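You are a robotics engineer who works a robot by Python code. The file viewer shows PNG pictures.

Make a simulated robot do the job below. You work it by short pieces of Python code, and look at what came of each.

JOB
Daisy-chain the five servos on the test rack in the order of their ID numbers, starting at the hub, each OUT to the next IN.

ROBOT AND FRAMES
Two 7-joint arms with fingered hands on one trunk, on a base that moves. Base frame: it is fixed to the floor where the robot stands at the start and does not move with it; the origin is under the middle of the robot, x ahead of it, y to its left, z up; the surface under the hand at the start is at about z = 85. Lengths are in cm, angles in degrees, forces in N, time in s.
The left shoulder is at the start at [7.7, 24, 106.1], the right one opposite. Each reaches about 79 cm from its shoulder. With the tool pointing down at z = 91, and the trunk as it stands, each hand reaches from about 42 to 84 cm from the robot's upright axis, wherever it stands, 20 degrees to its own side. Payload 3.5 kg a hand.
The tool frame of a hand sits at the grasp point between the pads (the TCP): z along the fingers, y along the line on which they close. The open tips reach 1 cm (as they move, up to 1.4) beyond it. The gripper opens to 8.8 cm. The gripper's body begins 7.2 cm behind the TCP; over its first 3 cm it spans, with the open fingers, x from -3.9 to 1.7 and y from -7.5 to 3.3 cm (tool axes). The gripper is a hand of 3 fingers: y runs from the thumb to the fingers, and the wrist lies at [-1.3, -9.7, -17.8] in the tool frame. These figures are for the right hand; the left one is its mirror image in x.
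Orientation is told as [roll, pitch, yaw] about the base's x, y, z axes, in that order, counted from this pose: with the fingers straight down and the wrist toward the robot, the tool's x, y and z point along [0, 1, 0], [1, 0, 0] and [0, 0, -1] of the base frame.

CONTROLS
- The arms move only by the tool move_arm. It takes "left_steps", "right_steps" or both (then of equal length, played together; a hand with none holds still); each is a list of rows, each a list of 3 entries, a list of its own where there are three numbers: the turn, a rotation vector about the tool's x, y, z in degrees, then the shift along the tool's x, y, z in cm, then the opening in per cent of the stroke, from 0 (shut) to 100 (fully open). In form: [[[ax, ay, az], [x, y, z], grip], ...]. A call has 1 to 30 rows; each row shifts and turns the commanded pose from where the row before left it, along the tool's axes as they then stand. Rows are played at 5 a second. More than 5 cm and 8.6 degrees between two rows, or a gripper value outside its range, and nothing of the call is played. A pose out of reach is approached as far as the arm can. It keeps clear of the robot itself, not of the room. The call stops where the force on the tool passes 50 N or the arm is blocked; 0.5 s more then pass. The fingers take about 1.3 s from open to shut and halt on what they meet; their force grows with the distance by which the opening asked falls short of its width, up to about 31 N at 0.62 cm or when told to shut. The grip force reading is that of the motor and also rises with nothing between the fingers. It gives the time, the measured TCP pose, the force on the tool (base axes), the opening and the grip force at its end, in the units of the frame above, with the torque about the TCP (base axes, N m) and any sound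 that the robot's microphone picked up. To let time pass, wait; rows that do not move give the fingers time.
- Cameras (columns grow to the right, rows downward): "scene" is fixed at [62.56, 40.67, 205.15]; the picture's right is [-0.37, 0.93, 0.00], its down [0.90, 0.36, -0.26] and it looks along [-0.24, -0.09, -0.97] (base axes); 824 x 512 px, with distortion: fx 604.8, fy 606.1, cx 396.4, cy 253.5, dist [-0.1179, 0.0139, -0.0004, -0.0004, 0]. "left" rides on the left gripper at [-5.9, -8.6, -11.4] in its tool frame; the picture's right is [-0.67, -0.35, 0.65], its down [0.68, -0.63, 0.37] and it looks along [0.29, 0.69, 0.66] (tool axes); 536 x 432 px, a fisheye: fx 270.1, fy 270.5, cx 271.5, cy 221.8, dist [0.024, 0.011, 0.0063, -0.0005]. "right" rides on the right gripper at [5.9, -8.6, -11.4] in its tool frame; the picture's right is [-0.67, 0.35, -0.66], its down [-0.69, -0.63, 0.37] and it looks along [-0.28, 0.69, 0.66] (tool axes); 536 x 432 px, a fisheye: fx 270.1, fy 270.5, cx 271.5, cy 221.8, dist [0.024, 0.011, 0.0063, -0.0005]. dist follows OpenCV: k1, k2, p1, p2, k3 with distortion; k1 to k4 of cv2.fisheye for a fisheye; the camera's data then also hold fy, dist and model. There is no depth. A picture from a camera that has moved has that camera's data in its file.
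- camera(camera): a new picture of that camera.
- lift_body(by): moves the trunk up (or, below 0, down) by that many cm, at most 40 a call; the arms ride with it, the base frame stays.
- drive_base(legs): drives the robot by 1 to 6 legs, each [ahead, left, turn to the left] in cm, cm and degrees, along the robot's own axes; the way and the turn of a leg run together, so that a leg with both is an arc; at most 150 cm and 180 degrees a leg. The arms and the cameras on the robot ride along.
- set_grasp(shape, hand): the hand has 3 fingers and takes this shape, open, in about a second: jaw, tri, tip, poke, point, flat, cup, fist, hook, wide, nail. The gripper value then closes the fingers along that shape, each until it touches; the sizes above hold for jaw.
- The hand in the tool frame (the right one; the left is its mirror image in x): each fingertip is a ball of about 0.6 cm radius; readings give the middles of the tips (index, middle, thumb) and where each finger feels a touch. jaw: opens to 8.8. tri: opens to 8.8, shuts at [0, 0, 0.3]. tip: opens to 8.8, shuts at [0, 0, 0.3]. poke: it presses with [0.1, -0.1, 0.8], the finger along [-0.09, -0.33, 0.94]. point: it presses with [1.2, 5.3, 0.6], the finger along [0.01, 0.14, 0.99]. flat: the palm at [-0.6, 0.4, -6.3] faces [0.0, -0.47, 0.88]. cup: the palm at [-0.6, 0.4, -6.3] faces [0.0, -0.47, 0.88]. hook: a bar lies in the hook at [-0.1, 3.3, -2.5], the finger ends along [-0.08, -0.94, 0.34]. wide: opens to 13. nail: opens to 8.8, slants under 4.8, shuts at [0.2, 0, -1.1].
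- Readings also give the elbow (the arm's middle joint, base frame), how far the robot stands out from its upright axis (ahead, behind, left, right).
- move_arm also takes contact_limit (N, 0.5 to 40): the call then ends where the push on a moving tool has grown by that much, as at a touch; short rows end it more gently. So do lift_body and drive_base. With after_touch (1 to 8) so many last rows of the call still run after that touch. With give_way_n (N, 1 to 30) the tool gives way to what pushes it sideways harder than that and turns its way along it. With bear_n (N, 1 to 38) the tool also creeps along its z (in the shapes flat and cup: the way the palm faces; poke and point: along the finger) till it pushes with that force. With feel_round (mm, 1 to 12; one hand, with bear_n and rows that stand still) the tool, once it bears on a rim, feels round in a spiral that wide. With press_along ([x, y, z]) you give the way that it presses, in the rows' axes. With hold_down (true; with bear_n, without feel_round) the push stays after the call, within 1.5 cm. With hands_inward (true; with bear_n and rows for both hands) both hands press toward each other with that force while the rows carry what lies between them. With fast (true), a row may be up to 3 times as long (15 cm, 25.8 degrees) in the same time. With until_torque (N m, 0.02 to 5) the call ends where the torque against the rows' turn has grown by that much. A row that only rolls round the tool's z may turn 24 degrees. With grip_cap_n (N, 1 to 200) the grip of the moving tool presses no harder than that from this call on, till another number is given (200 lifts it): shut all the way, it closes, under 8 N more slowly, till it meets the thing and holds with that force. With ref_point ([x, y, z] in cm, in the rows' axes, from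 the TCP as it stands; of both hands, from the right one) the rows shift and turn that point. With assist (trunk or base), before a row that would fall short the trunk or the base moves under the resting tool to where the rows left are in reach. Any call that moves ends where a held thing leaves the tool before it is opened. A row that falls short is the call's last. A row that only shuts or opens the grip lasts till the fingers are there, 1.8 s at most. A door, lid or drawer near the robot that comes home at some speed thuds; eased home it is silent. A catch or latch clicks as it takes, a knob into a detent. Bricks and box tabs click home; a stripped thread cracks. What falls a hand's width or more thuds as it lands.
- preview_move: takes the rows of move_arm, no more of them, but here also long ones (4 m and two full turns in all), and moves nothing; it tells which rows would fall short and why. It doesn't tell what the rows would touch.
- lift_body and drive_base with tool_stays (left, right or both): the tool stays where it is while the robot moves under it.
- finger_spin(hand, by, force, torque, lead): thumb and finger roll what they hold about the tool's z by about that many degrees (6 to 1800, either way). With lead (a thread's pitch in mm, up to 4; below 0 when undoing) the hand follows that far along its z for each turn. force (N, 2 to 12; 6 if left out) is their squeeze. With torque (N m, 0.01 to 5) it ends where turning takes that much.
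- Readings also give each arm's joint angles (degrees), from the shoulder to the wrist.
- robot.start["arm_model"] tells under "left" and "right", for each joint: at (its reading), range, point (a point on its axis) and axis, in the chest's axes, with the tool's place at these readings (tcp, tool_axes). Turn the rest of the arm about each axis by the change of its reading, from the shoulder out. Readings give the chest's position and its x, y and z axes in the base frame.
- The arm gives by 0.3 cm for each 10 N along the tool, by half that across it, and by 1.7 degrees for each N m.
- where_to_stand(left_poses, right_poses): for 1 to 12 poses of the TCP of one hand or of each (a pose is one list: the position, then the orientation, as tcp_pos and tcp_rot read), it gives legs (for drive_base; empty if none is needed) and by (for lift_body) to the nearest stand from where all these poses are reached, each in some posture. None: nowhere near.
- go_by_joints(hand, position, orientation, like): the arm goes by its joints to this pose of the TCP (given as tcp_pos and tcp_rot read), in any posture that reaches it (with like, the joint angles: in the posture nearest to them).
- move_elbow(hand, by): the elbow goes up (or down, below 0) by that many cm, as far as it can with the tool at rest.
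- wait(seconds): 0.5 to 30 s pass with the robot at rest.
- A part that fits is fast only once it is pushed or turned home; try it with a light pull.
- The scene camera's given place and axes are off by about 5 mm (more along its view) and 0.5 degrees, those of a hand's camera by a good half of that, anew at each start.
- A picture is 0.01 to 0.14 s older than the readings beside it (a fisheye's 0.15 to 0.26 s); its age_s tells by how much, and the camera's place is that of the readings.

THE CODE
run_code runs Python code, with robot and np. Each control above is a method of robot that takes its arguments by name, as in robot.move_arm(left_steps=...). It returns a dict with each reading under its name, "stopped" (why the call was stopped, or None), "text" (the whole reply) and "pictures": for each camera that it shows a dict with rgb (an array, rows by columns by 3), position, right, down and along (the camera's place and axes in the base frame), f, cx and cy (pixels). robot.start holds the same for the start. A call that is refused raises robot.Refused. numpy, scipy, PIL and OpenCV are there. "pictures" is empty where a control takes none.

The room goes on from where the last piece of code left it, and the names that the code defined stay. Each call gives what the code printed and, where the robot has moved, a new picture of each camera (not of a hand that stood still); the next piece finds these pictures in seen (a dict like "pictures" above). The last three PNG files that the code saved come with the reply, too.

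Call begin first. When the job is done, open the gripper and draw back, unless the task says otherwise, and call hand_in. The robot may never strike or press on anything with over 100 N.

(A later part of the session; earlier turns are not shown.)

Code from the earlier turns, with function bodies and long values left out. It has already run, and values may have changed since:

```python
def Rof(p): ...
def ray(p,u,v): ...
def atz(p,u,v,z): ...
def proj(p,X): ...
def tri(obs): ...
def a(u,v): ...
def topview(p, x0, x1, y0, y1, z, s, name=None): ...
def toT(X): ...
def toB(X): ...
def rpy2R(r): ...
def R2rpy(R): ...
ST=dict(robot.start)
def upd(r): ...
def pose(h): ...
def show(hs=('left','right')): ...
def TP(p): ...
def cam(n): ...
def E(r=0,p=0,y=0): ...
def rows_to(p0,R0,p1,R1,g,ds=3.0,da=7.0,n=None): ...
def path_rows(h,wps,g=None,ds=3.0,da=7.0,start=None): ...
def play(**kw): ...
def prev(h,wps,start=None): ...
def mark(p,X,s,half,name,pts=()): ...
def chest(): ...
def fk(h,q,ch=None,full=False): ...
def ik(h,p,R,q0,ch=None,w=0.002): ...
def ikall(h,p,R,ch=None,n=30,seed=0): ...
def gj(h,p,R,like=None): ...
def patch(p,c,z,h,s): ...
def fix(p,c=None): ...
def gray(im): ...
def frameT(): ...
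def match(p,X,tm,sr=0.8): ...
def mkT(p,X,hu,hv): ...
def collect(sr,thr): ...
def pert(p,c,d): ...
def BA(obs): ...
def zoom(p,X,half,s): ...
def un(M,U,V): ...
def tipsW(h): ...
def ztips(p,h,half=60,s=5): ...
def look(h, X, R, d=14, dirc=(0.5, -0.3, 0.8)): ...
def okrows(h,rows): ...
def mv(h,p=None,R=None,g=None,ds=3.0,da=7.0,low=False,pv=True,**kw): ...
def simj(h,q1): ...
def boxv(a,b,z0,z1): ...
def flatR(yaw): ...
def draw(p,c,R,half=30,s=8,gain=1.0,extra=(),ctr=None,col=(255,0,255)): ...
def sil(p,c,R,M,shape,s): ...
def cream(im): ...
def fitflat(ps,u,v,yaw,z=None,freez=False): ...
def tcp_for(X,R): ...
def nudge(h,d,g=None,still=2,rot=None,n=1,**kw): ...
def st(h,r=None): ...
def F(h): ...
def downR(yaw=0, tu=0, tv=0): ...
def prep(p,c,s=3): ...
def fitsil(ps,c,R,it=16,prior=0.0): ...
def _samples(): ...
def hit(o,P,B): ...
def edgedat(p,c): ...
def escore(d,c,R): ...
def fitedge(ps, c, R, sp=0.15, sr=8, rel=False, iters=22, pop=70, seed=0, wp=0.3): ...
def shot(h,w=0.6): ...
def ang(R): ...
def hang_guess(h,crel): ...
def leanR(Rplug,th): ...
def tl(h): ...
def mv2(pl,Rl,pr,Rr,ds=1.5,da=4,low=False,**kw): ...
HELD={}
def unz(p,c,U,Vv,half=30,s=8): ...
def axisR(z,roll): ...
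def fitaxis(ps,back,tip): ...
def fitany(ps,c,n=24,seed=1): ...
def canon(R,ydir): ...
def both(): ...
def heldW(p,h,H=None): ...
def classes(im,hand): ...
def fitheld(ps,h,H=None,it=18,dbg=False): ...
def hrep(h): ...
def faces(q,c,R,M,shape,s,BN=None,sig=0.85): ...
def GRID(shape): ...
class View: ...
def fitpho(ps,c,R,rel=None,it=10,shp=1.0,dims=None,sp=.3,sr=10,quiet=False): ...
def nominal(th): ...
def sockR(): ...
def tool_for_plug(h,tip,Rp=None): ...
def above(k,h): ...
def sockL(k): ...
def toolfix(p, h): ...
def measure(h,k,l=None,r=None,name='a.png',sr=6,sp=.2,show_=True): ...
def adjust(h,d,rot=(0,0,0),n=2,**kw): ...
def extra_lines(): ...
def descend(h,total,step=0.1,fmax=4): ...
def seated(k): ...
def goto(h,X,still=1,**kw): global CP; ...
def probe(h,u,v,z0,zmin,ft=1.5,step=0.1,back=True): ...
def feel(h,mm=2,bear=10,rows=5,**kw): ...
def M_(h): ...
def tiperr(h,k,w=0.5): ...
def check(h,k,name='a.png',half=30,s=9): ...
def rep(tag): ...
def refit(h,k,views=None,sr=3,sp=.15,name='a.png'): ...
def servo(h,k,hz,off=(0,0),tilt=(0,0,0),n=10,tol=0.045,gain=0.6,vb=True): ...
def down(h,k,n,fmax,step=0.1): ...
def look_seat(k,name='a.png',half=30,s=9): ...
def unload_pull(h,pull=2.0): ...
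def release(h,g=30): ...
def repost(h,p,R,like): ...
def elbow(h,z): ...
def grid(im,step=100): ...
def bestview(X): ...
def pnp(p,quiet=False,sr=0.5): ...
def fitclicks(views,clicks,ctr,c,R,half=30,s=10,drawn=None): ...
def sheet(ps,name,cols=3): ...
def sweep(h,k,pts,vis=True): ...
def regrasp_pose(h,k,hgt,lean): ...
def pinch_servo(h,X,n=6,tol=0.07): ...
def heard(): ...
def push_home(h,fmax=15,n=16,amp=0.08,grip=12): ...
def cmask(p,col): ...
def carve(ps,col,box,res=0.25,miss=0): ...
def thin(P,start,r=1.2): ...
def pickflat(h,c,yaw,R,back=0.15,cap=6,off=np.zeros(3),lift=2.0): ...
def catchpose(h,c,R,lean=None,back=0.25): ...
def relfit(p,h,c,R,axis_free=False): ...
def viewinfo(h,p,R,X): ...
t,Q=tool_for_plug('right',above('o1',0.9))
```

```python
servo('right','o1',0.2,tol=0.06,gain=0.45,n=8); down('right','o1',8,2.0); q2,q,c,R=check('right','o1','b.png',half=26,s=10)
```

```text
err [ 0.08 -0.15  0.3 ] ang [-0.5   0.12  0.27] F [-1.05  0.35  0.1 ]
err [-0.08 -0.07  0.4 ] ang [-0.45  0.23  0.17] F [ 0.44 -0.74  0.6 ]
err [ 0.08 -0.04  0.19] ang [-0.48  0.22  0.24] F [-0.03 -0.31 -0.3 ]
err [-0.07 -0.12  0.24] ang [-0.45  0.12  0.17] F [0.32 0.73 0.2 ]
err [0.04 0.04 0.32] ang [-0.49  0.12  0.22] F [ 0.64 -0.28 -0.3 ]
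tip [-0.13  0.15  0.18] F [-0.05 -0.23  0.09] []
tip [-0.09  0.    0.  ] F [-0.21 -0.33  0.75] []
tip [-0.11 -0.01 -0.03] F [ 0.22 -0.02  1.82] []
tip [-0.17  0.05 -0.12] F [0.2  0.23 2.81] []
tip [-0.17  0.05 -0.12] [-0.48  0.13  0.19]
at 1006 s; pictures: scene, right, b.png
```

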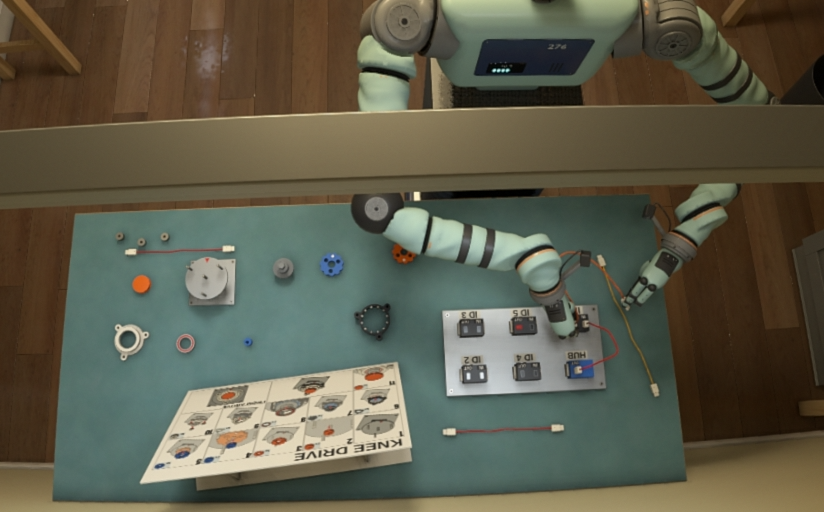

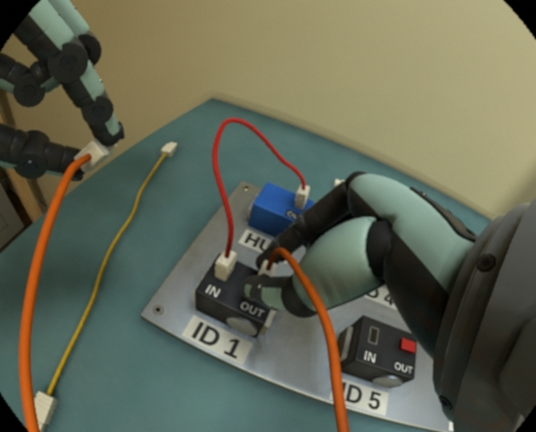

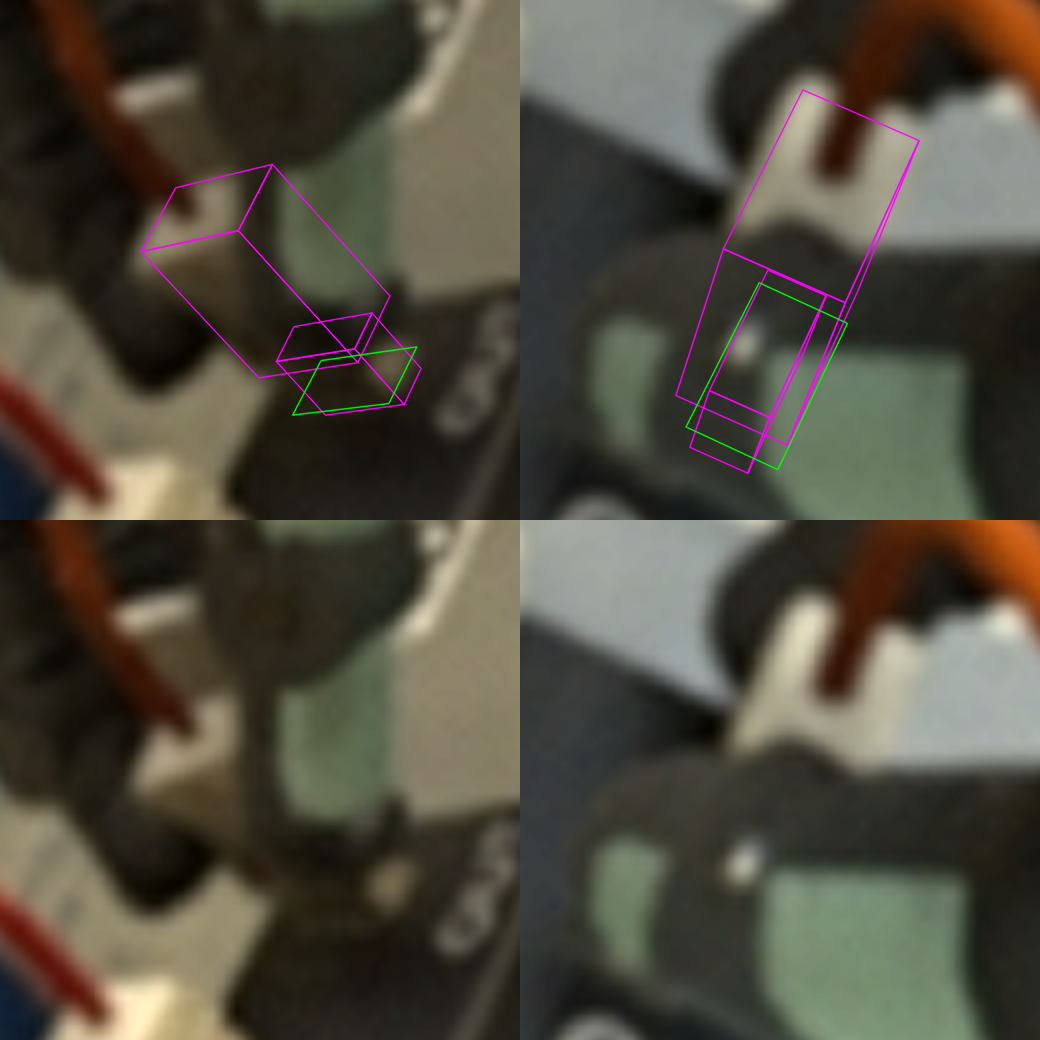

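```python
CP=np.zeros(3)
sweep('right','o1',[(0.1,0,0),(0.2,0,0),(0.3,0,0),(0.4,0,0)]); q2,q,c,R=check('right','o1','b.png',half=26,s=10)
```

```text
[0.1 0.  0. ] tip [ 0.05  0.05 -0.02] F [-0.59  0.06  2.36] []
[0.2 0.  0. ] tip [ 0.08  0.1  -0.16] F [-0.97  0.2   1.77] []
[0.3 0.  0. ] tip [ 0.18 -0.05 -0.28] F [-1.93  0.09  1.67] []
[0.4 0.  0. ] tip [ 0.23 -0.06 -0.3 ] F [-2.19  0.13  1.53] []
tip [ 0.23 -0.06 -0.3 ] [-0.5   0.22  0.25]
at 1011 s; pictures: scene, right, b.png
```

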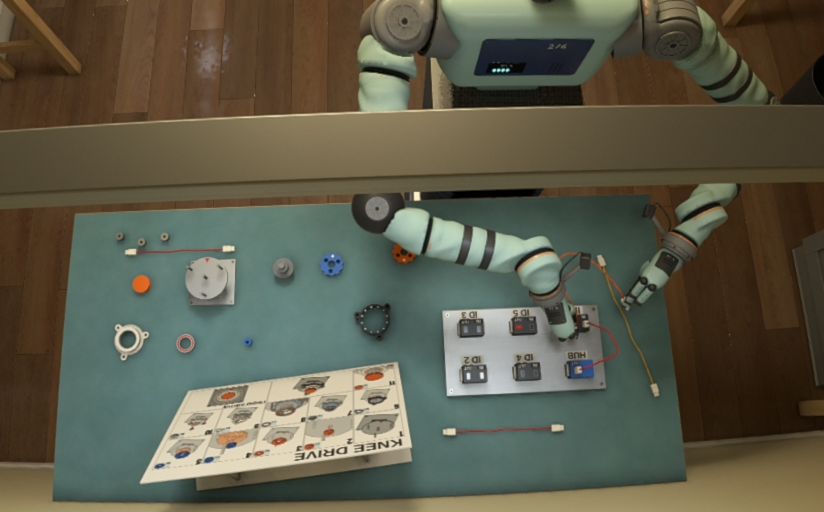

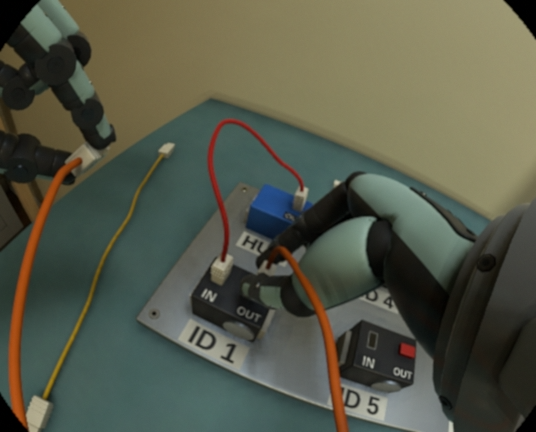

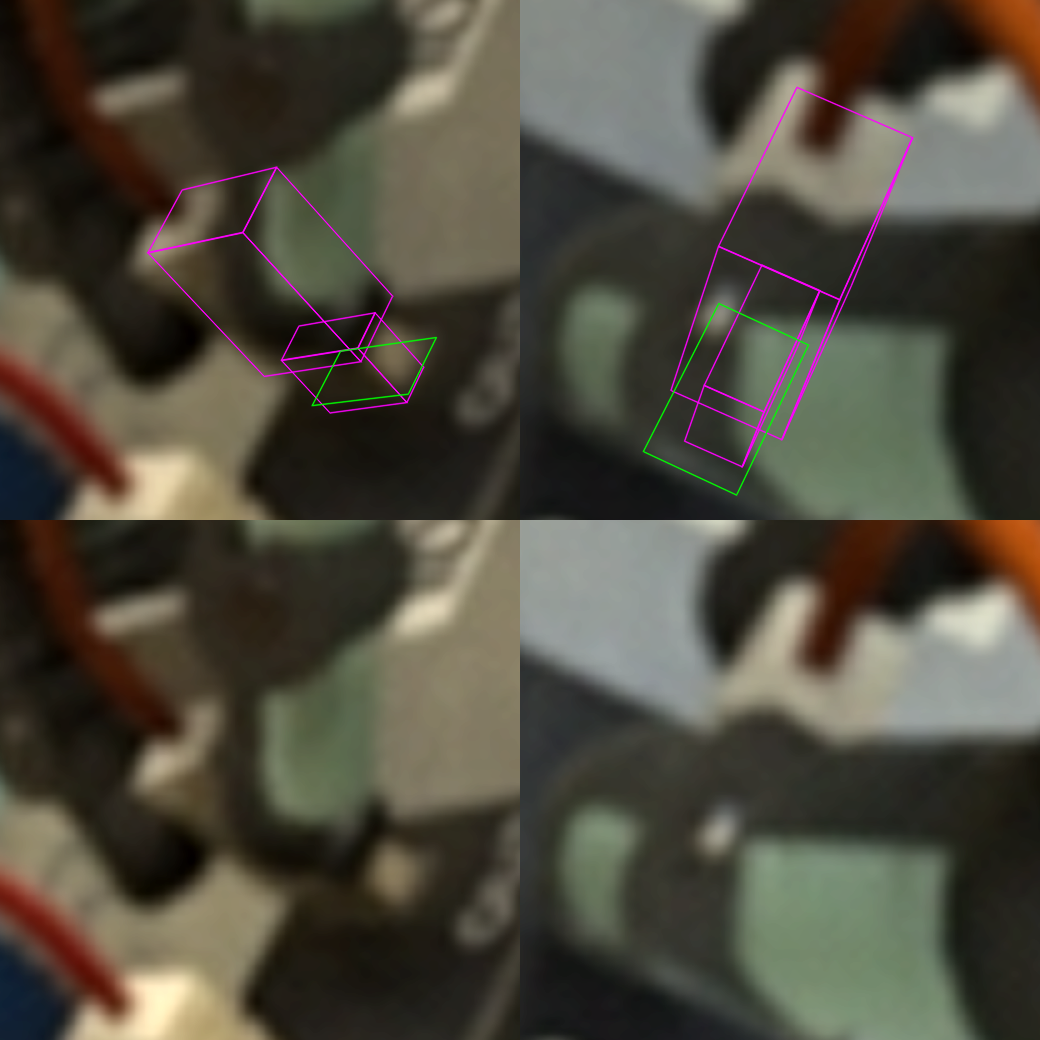

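```python
sweep('right','o1',[(0.25,0,0),(0.12,0,0),(0.0,0,-0.05),(-0.1,0,-0.05),(-0.2,0,-0.05)]); q2,q,c,R=check('right','o1','b.png',half=26,s=10)
```

```text
[0.25 0.   0.  ] tip [ 0.16 -0.07 -0.28] F [-1.58 -0.12  1.16] []
[0.12 0.   0.  ] tip [ 0.34 -0.04 -0.16] F [-0.54  0.06  0.46] []
[ 0.    0.   -0.05] tip [ 0.04  0.08 -0.16] F [0.68 0.25 2.1 ] []
[-0.1   0.   -0.05] tip [-0.25  0.15 -0.19] F [1.54 0.78 2.59] []
[-0.2   0.   -0.05] tip [-0.09 -0.08 -0.12] F [2.1  0.95 2.43] []
tip [-0.09 -0.08 -0.12] [-0.45  0.13  0.14]
at 1017 s; pictures: scene, right, b.png
```

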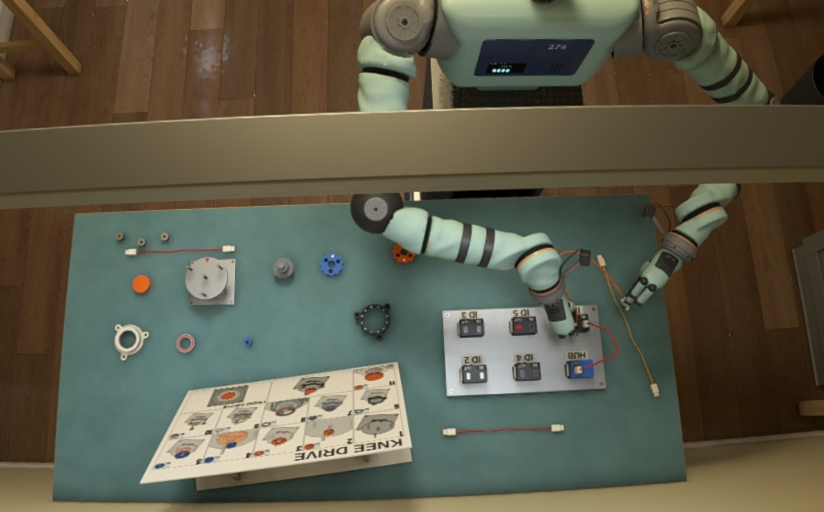

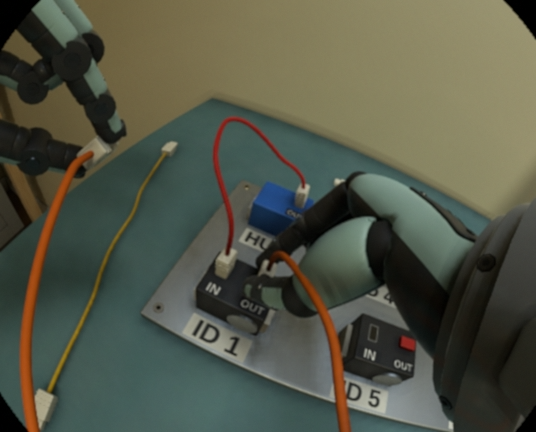

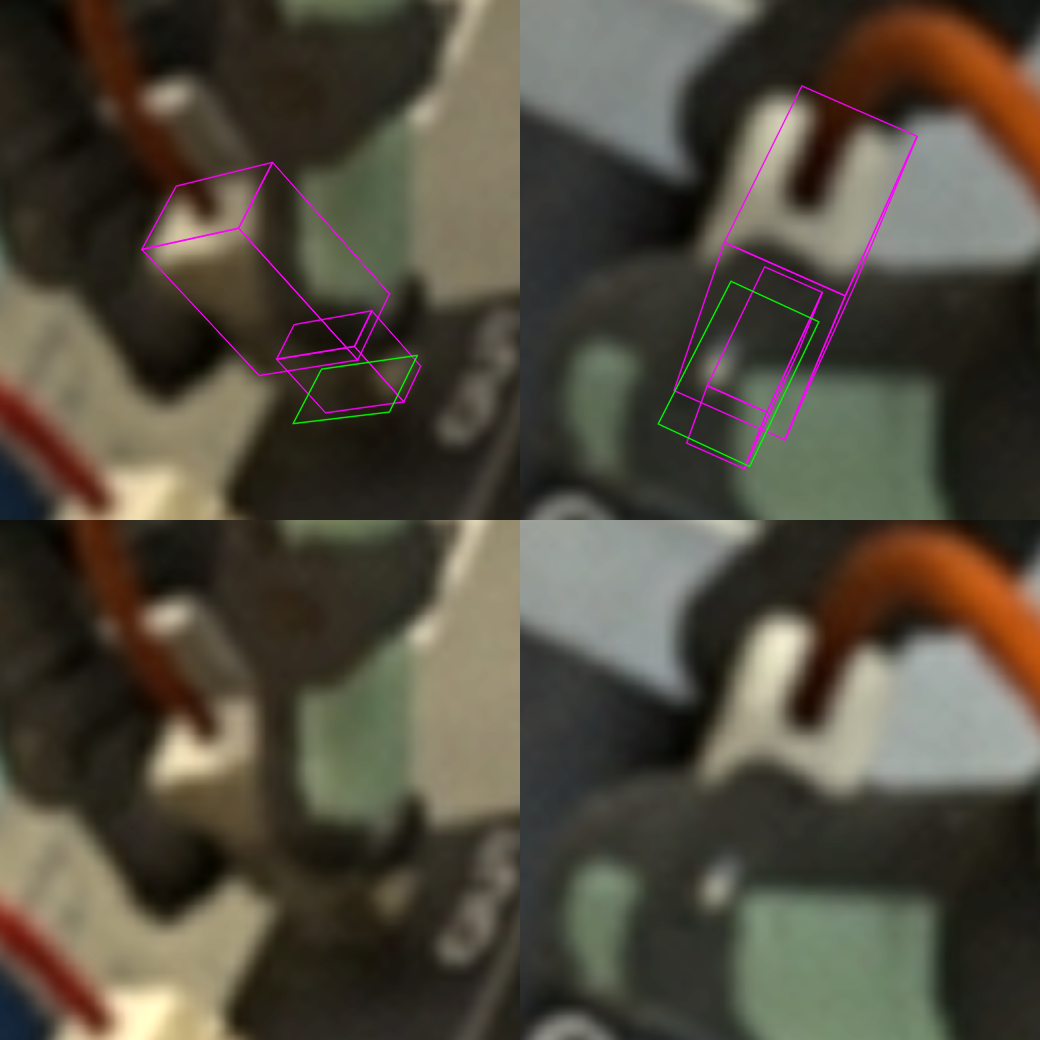

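```python
def rock(h,k,n=8,fmax=6,amp=0.08,dz=0.1):
    sg=1
    for i in range(n):
        f=F(h); lat=np.clip(f[:2]*0.03,-.06,.06)
        r=nudge(h,[lat[0]*.5+sg*amp*(1 if i==0 else 2),lat[1],-dz],still=4); sg=-sg; f=F(h); x=extra_lines(); hd=heard()
        e=tiperr(h,k,0)[0]; print(i,'tip',e,'F',f,'open',ST[h+'_opening'] if h+'_opening' in ST else '',[s for s in x if h in s or 'heard' in s])
        if f[2]>fmax or r['stopped'] or hd: break
    nudge(h,[sg*amp,0,0],still=1)
goto('right',(0.04,0.05,-0.05),still=3); print(F('right'))
rock('right','o1',6,5.5); q2,q,c,R=check('right','o1','b.png',half=26,s=10)
```

```text
[-0.15 -0.13  0.41]
0 tip [ 0.13  0.13 -0.19] F [-0.48  0.36  2.14] open 0.5 []
1 tip [-0.16  0.11 -0.47] F [0.9  1.35 3.75] open 0.5 []
2 tip [ 0.07  0.1  -0.23] F [0.07 0.64 3.92] open 0.5 []
3 tip [-0.02  0.14 -0.43] F [1.48 1.08 6.45] open 0.53 []
tip [ 0.    0.14 -0.41] [-0.46  0.13  0.07]
at 1024 s; pictures: scene, b.png
```

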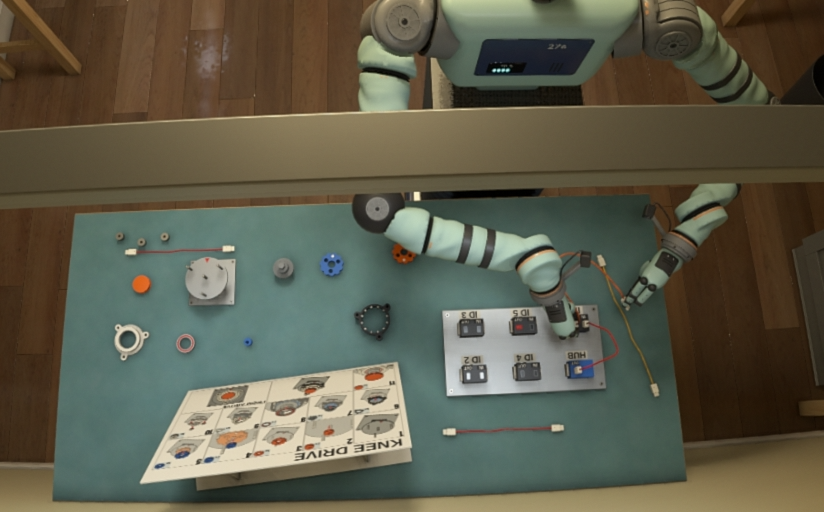

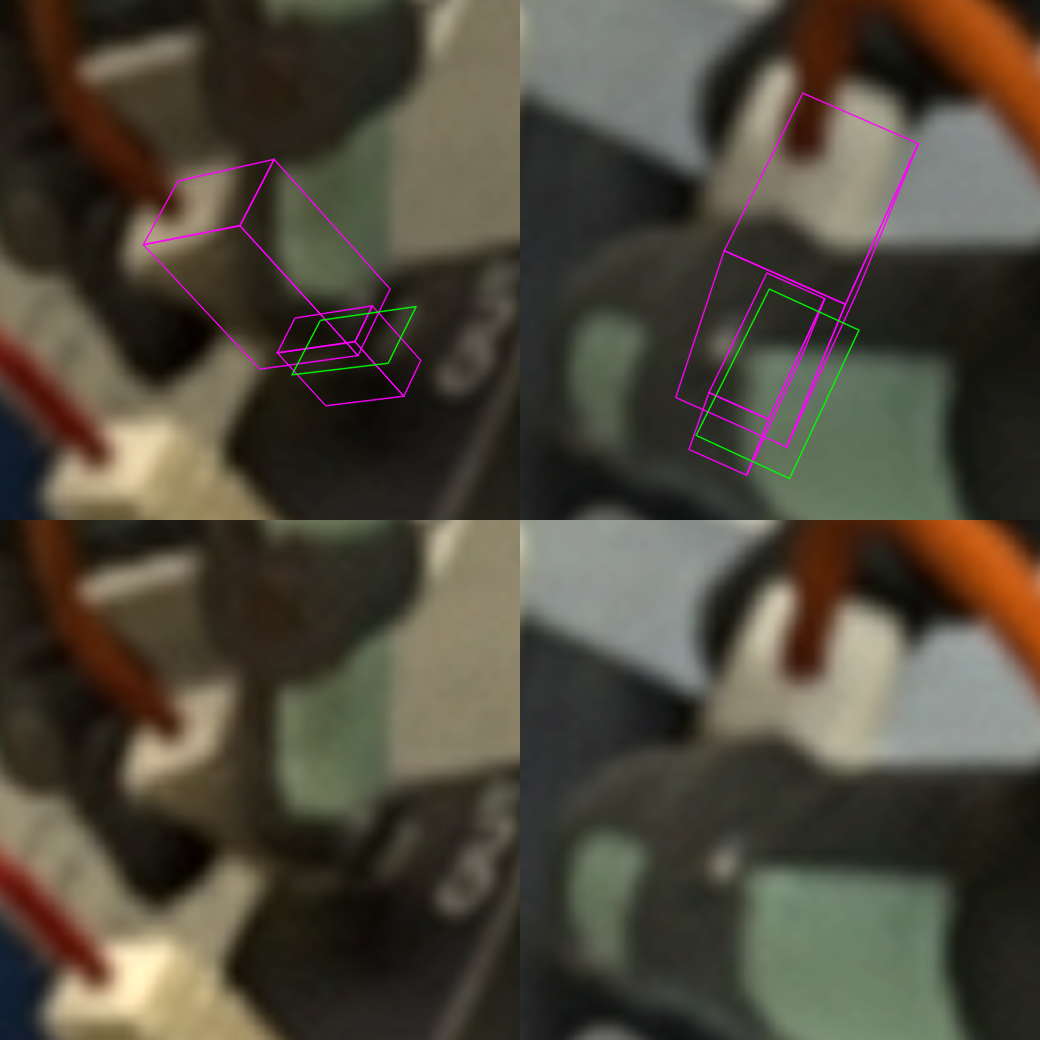

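```python
def root(k,views,c,clicks,half=26,s=10):
    X,e=tri([unz(p,c,u,v,half,s) for p,(u,v) in zip(views,clicks)]); print('root rel',X-above(k,0),'(seated 1.68)',e); return X
root('o1',[q2,q],c,[(178,208),(803,150)])
nudge('right',[0,-0.15,0.05],still=4); print(F('right')); nudge('right',[0,-0.12,0.0],still=4); print(F('right'))
q2,q,c,R=check('right','o1','b.png',half=26,s=10)
```

```text
root rel [0.1  0.36 2.18] (seated 1.68) [array([-0.1,  0. ]), array([-0. ,  0.1])]
[0.43 1.63 4.84]
[0.38 1.55 4.74]
tip [ 0.03 -0.1  -0.34] [-0.38  0.13  0.1 ]
at 1027 s; pictures: scene, b.png
```

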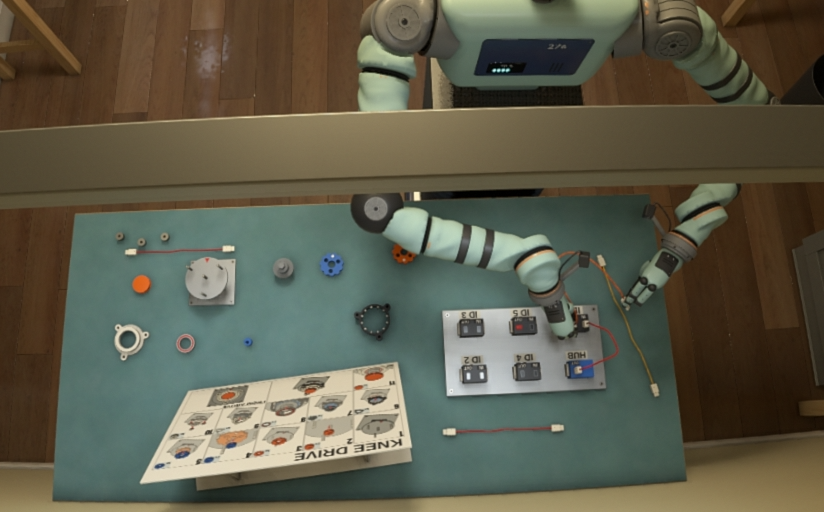

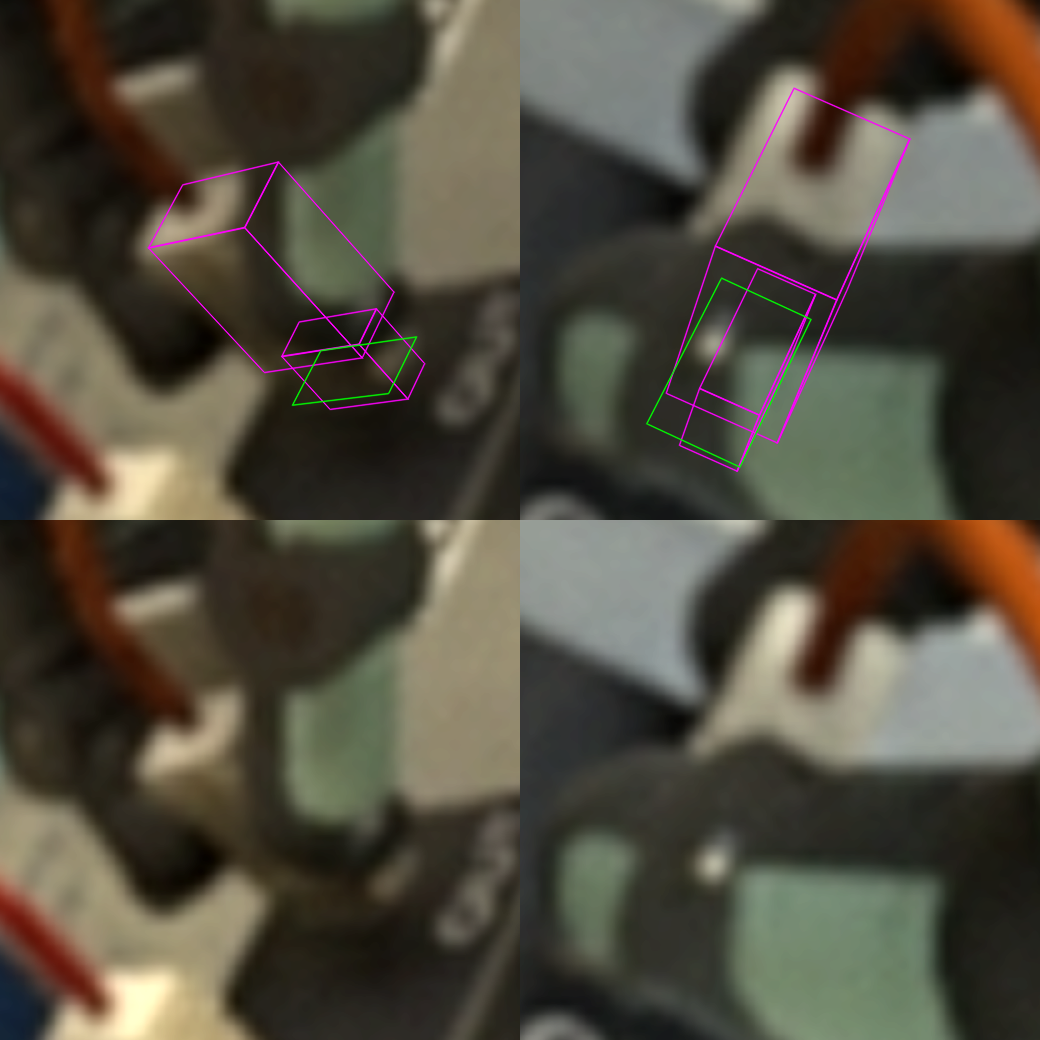

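```python
root('o1',[q2,q],c,[(190,200),(812,163)])
def wig(h,k,seq):
    for d,rot in seq:
        r=adjust(h,d,rot,n=1,still=4); f=F(h); x=extra_lines(); e,a,_,_=tiperr(h,k,0); print(d,rot,'tip',e,a.round(1),'F',f,[s for s in x if 'heard' in s])
        if heard() or f[2]>9: break
wig('right','o1',[((0.08,0,-0.05),(0,0,3)),((-0.16,0,0),(0,0,0)),((0.16,0,0),(0,0,-3)),((-0.16,0,0),(0,0,-3)),((0.16,0,0),(0,0,0)),((-0.08,0,0),(0,0,0))])
q2,q,c,R=check('right','o1','b.png',half=26,s=10)
```

```text
root rel [ 0.09 -0.    2.25] (seated 1.68) [array([ 0.2, -0. ]), array([-0. , -0.3])]
(0.08, 0, -0.05) (0, 0, 3) tip [ 0.16 -0.24 -0.49] [-0.5  0.2  3.3] F [-0.55  1.05  4.74] []
(-0.16, 0, 0) (0, 0, 0) tip [ 0.14 -0.34 -0.26] [-0.4  0.1  3.2] F [1.59 1.32 4.17] []
(0.16, 0, 0) (0, 0, -3) tip [ 0.23 -0.28 -0.46] [-0.5  0.1  0.3] F [0.09 0.82 3.69] []
(-0.16, 0, 0) (0, 0, -3) tip [-0.16  0.06 -0.3 ] [-0.5  0.  -2.6] F [1.35 1.16 4.24] []
(0.16, 0, 0) (0, 0, 0) tip [ 0.12 -0.23 -0.37] [-0.5  0.  -2.6] F [-0.67  1.48  4.19] []
(-0.08, 0, 0) (0, 0, 0) tip [-0.1  -0.14 -0.64] [-0.5  0.1 -2.8] F [0.76 0.84 3.89] []
tip [-0.1  -0.14 -0.63] [-0.48  0.14 -2.77]
at 1034 s; pictures: scene, b.png
```

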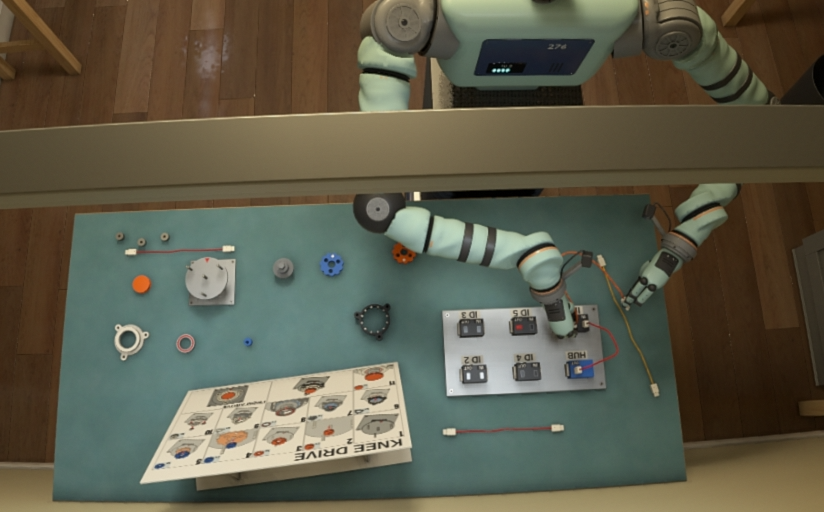

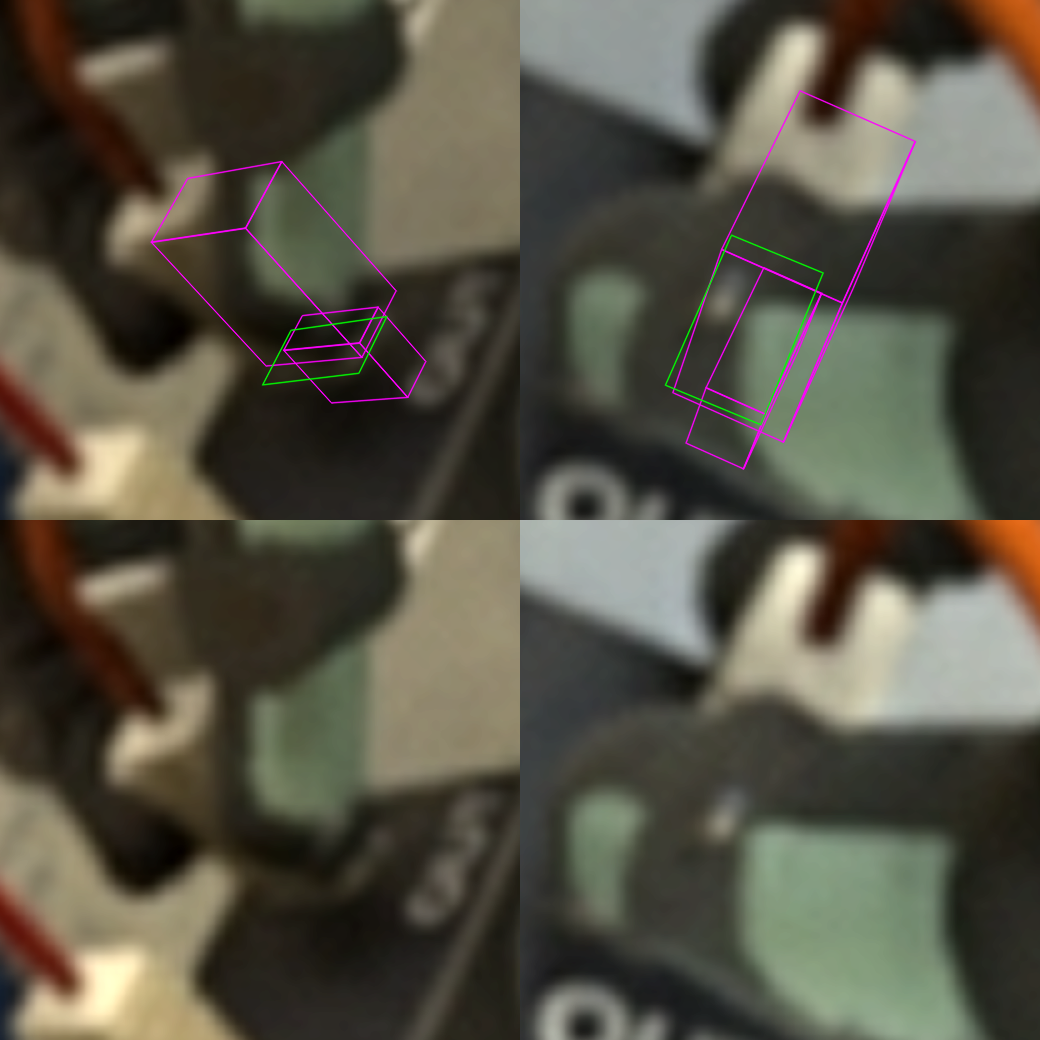

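```python
X=root('o1',[q2,q],c,[(155,188),(822,112)])
cc=X-[0,0,0.84]
sheet([draw(p,cc,sockR(),gain=1.5,half=20,s=14,ctr=X,extra=[sockL('o1')]) for p in (q2,q)]+[draw(p,cc,None,gain=1.5,half=20,s=14,ctr=X) for p in (q2,q)],'b.png',2)
```

```text
root rel [0.14 0.05 2.22] (seated 1.68) [array([ 0.3, -0. ]), array([-0.1, -0.4])]
at 1034 s; pictures: b.png
```

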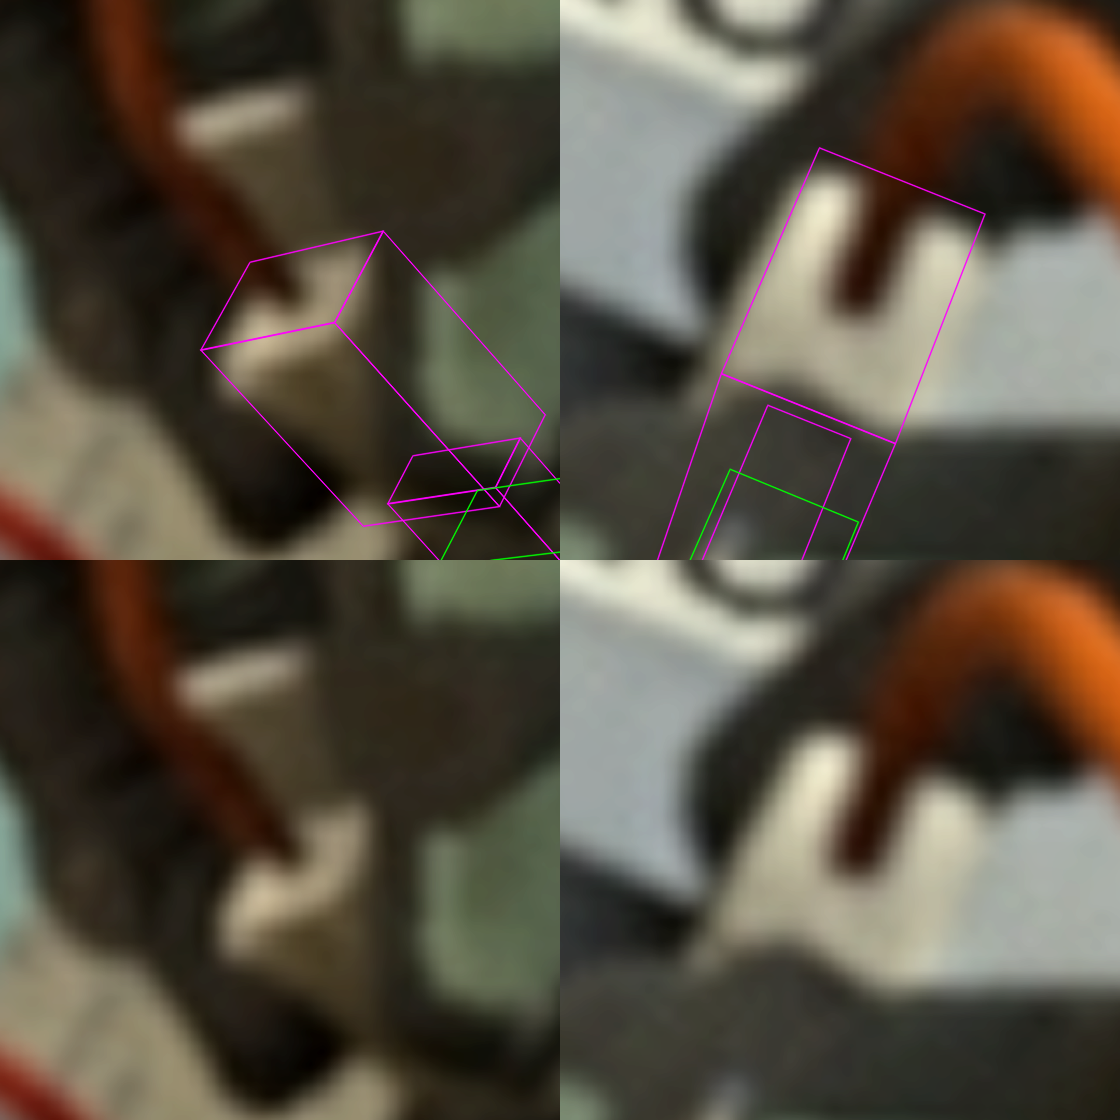

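```python
adjust('right',(0,0,0),(0,0,1.5),n=1,still=2,grip_cap_n=9)
wig('right','o1',[((0.06,0,-0.1),(0,0,0)),((-0.14,0,-0.1),(0,0,0)),((0.14,0,-0.1),(0,0,0)),((-0.14,0,-0.1),(0,0,0)),((0.08,0,-0.1),(0,0,0))]); st('right')
lq,rq=look_seat('o1','b.png',half=26,s=10)
```

```text
(0.06, 0, -0.1) (0, 0, 0) tip [ 0.09 -0.1  -0.58] [-0.6 -0.1 -1.3] F [0.14 0.97 4.16] []
(-0.14, 0, -0.1) (0, 0, 0) tip [ 0.15  0.06 -0.38] [-0.6 -0.1 -1.2] F [1.69 1.4  6.22] []
(0.14, 0, -0.1) (0, 0, 0) tip [ 0.25  0.08 -0.64] [-0.5 -0.1 -1.2] F [0.18 1.88 7.07] []
(-0.14, 0, -0.1) (0, 0, 0) tip [ 0.04 -0.23 -0.72] [-0.4 -0.1 -1.3] F [2.04 2.08 9.02] []
[58.66 46.99 89.99] [31.1 -0.1 -0.7] F [2.28 2.72 8.8 ] open 0.43 g 9.5 tips [ 0.03  0.9   0.33  0.19 -1.03  0.3 ] []
at 1039 s; pictures: scene, b.png
```

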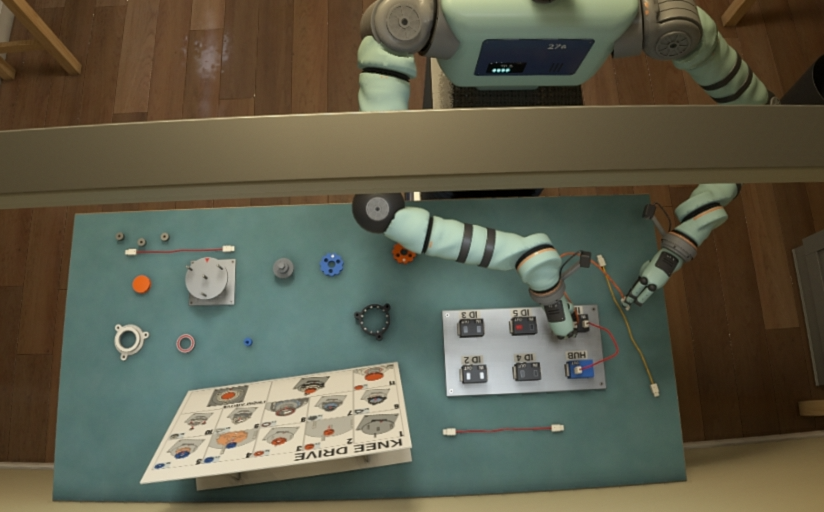

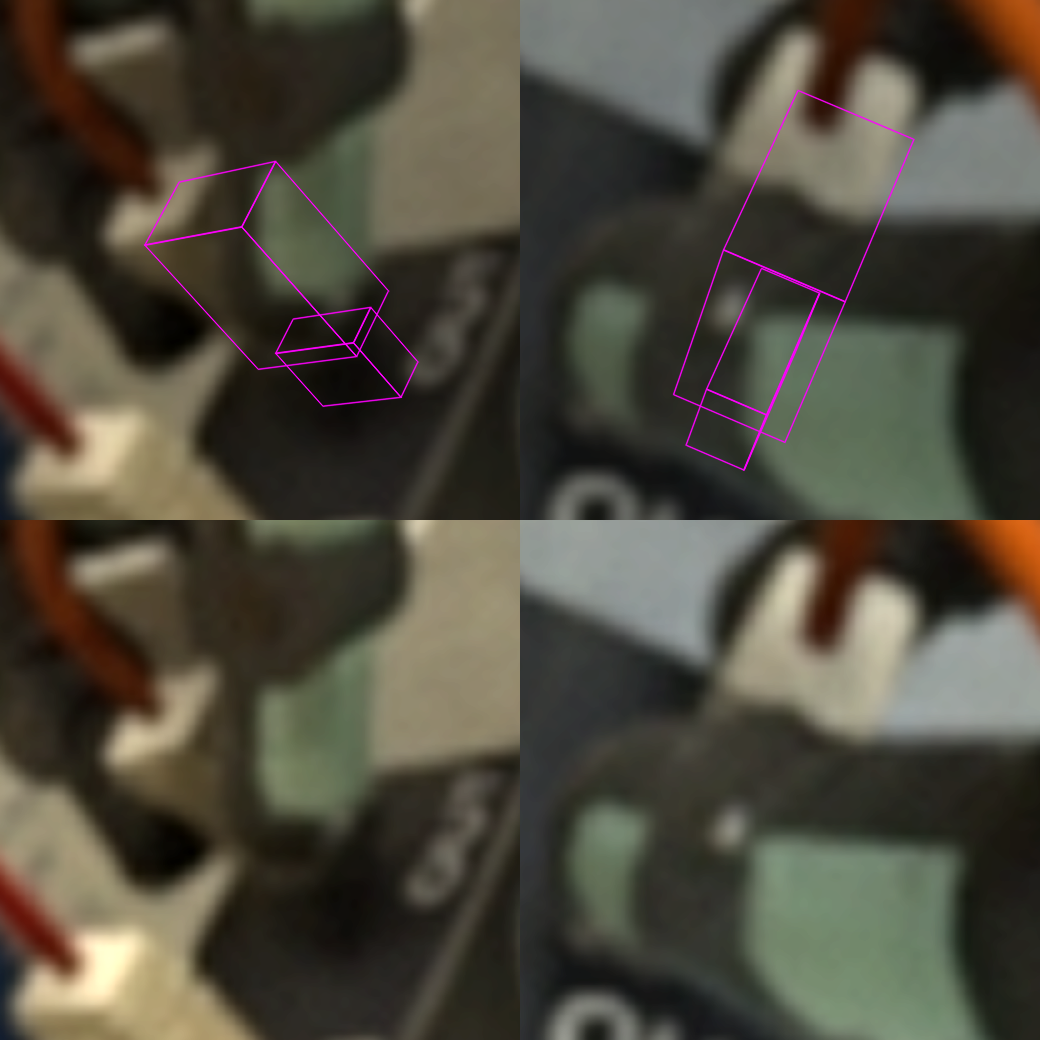

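```python
c0=seated('o1')[0]
X=root('o1',[lq,rq],c0,[(162,205),(818,130)])
nudge('right',[0,-0.05,0.2],still=3); print(F('right'))
nudge('right',[-0.05,-0.12,0.0],still=4); print(F('right'))
lq,rq=look_seat('o1','b.png',half=26,s=10); st('right')
```

```text
root rel [0.26 0.16 1.9 ] (seated 1.68) [array([ 0.3, -0. ]), array([-0. , -0.5])]
[1.08 1.92 6.26]
[1.77 1.99 4.53]
[58.48 46.85 90.07] [30.9 -0.1 -0.6] F [2.48 2.19 4.6 ] open 0.4 g 8.7 tips [ 0.03  0.9   0.33  0.19 -1.03  0.3 ] []
at 1042 s; pictures: scene, b.png
```

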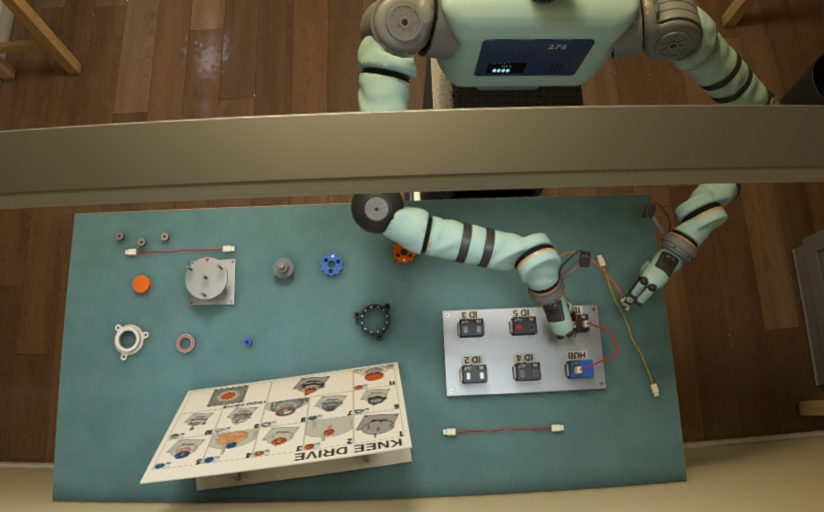

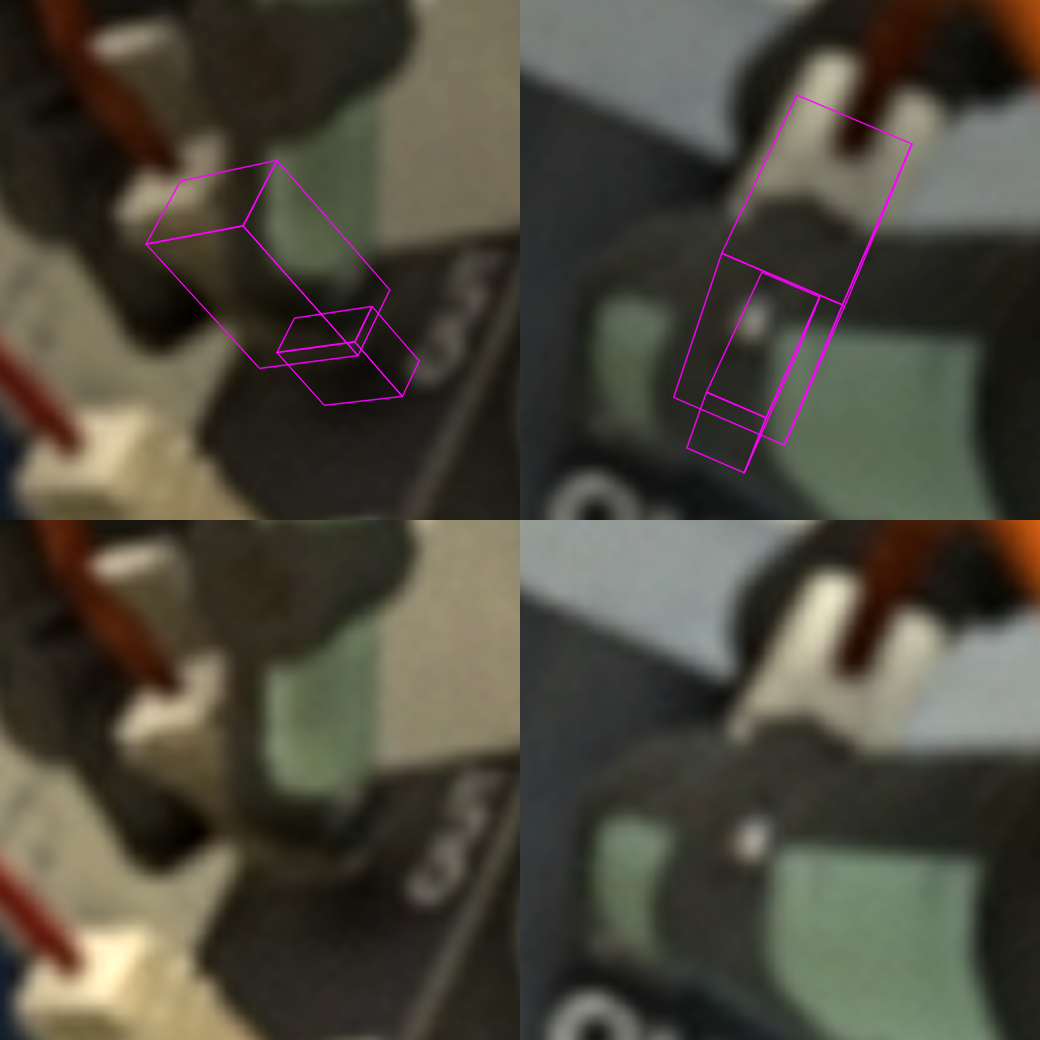

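```python
X=root('o1',[lq,rq],c0,[(172,188),(848,148)])
nudge('right',[0.12,0.1,0.0],still=4); print(F('right'))
ok=push_home('right',fmax=13,n=10,amp=0.07,grip=11); print(ok); st('right')
lq,rq=look_seat('o1','b.png',half=26,s=10)
```

```text
root rel [ 0.27 -0.03  1.89] (seated 1.68) [array([ 0.3, -0. ]), array([-0.1, -0.5])]
[0.65 1.56 6.33]
0 [58.63 46.9  90.02] [-0.93  1.24  6.65] []
1 [58.53 46.98 90.02] [1.44 1.7  8.68] []
2 [58.57 47.11 89.87] [-1.07  2.06 10.01] []
3 [58.61 46.96 89.69] [ 1.15  1.7  10.8 ] []
4 [58.57 47.08 89.74] [-1.33  0.42 10.39] []
5 [58.52 47.07 89.71] [ 1.82  1.08 13.08] []
False
[58.52 47.07 89.71] [31.1 -0.3 -0.7] F [ 1.82  1.08 13.08] open 0.37 g 11.0 tips [ 0.05  0.82  0.48  0.26 -0.96  0.18] ['left_touch: [[-0.01, 0.47, 0.44], -, [-0.1, -0.78, 0.38]]', 'right_touch: [[0.05, 0.69, 0.55], -, [0.14, -0.61, 0.39]]']
at 1049 s; pictures: scene, right, b.png
```

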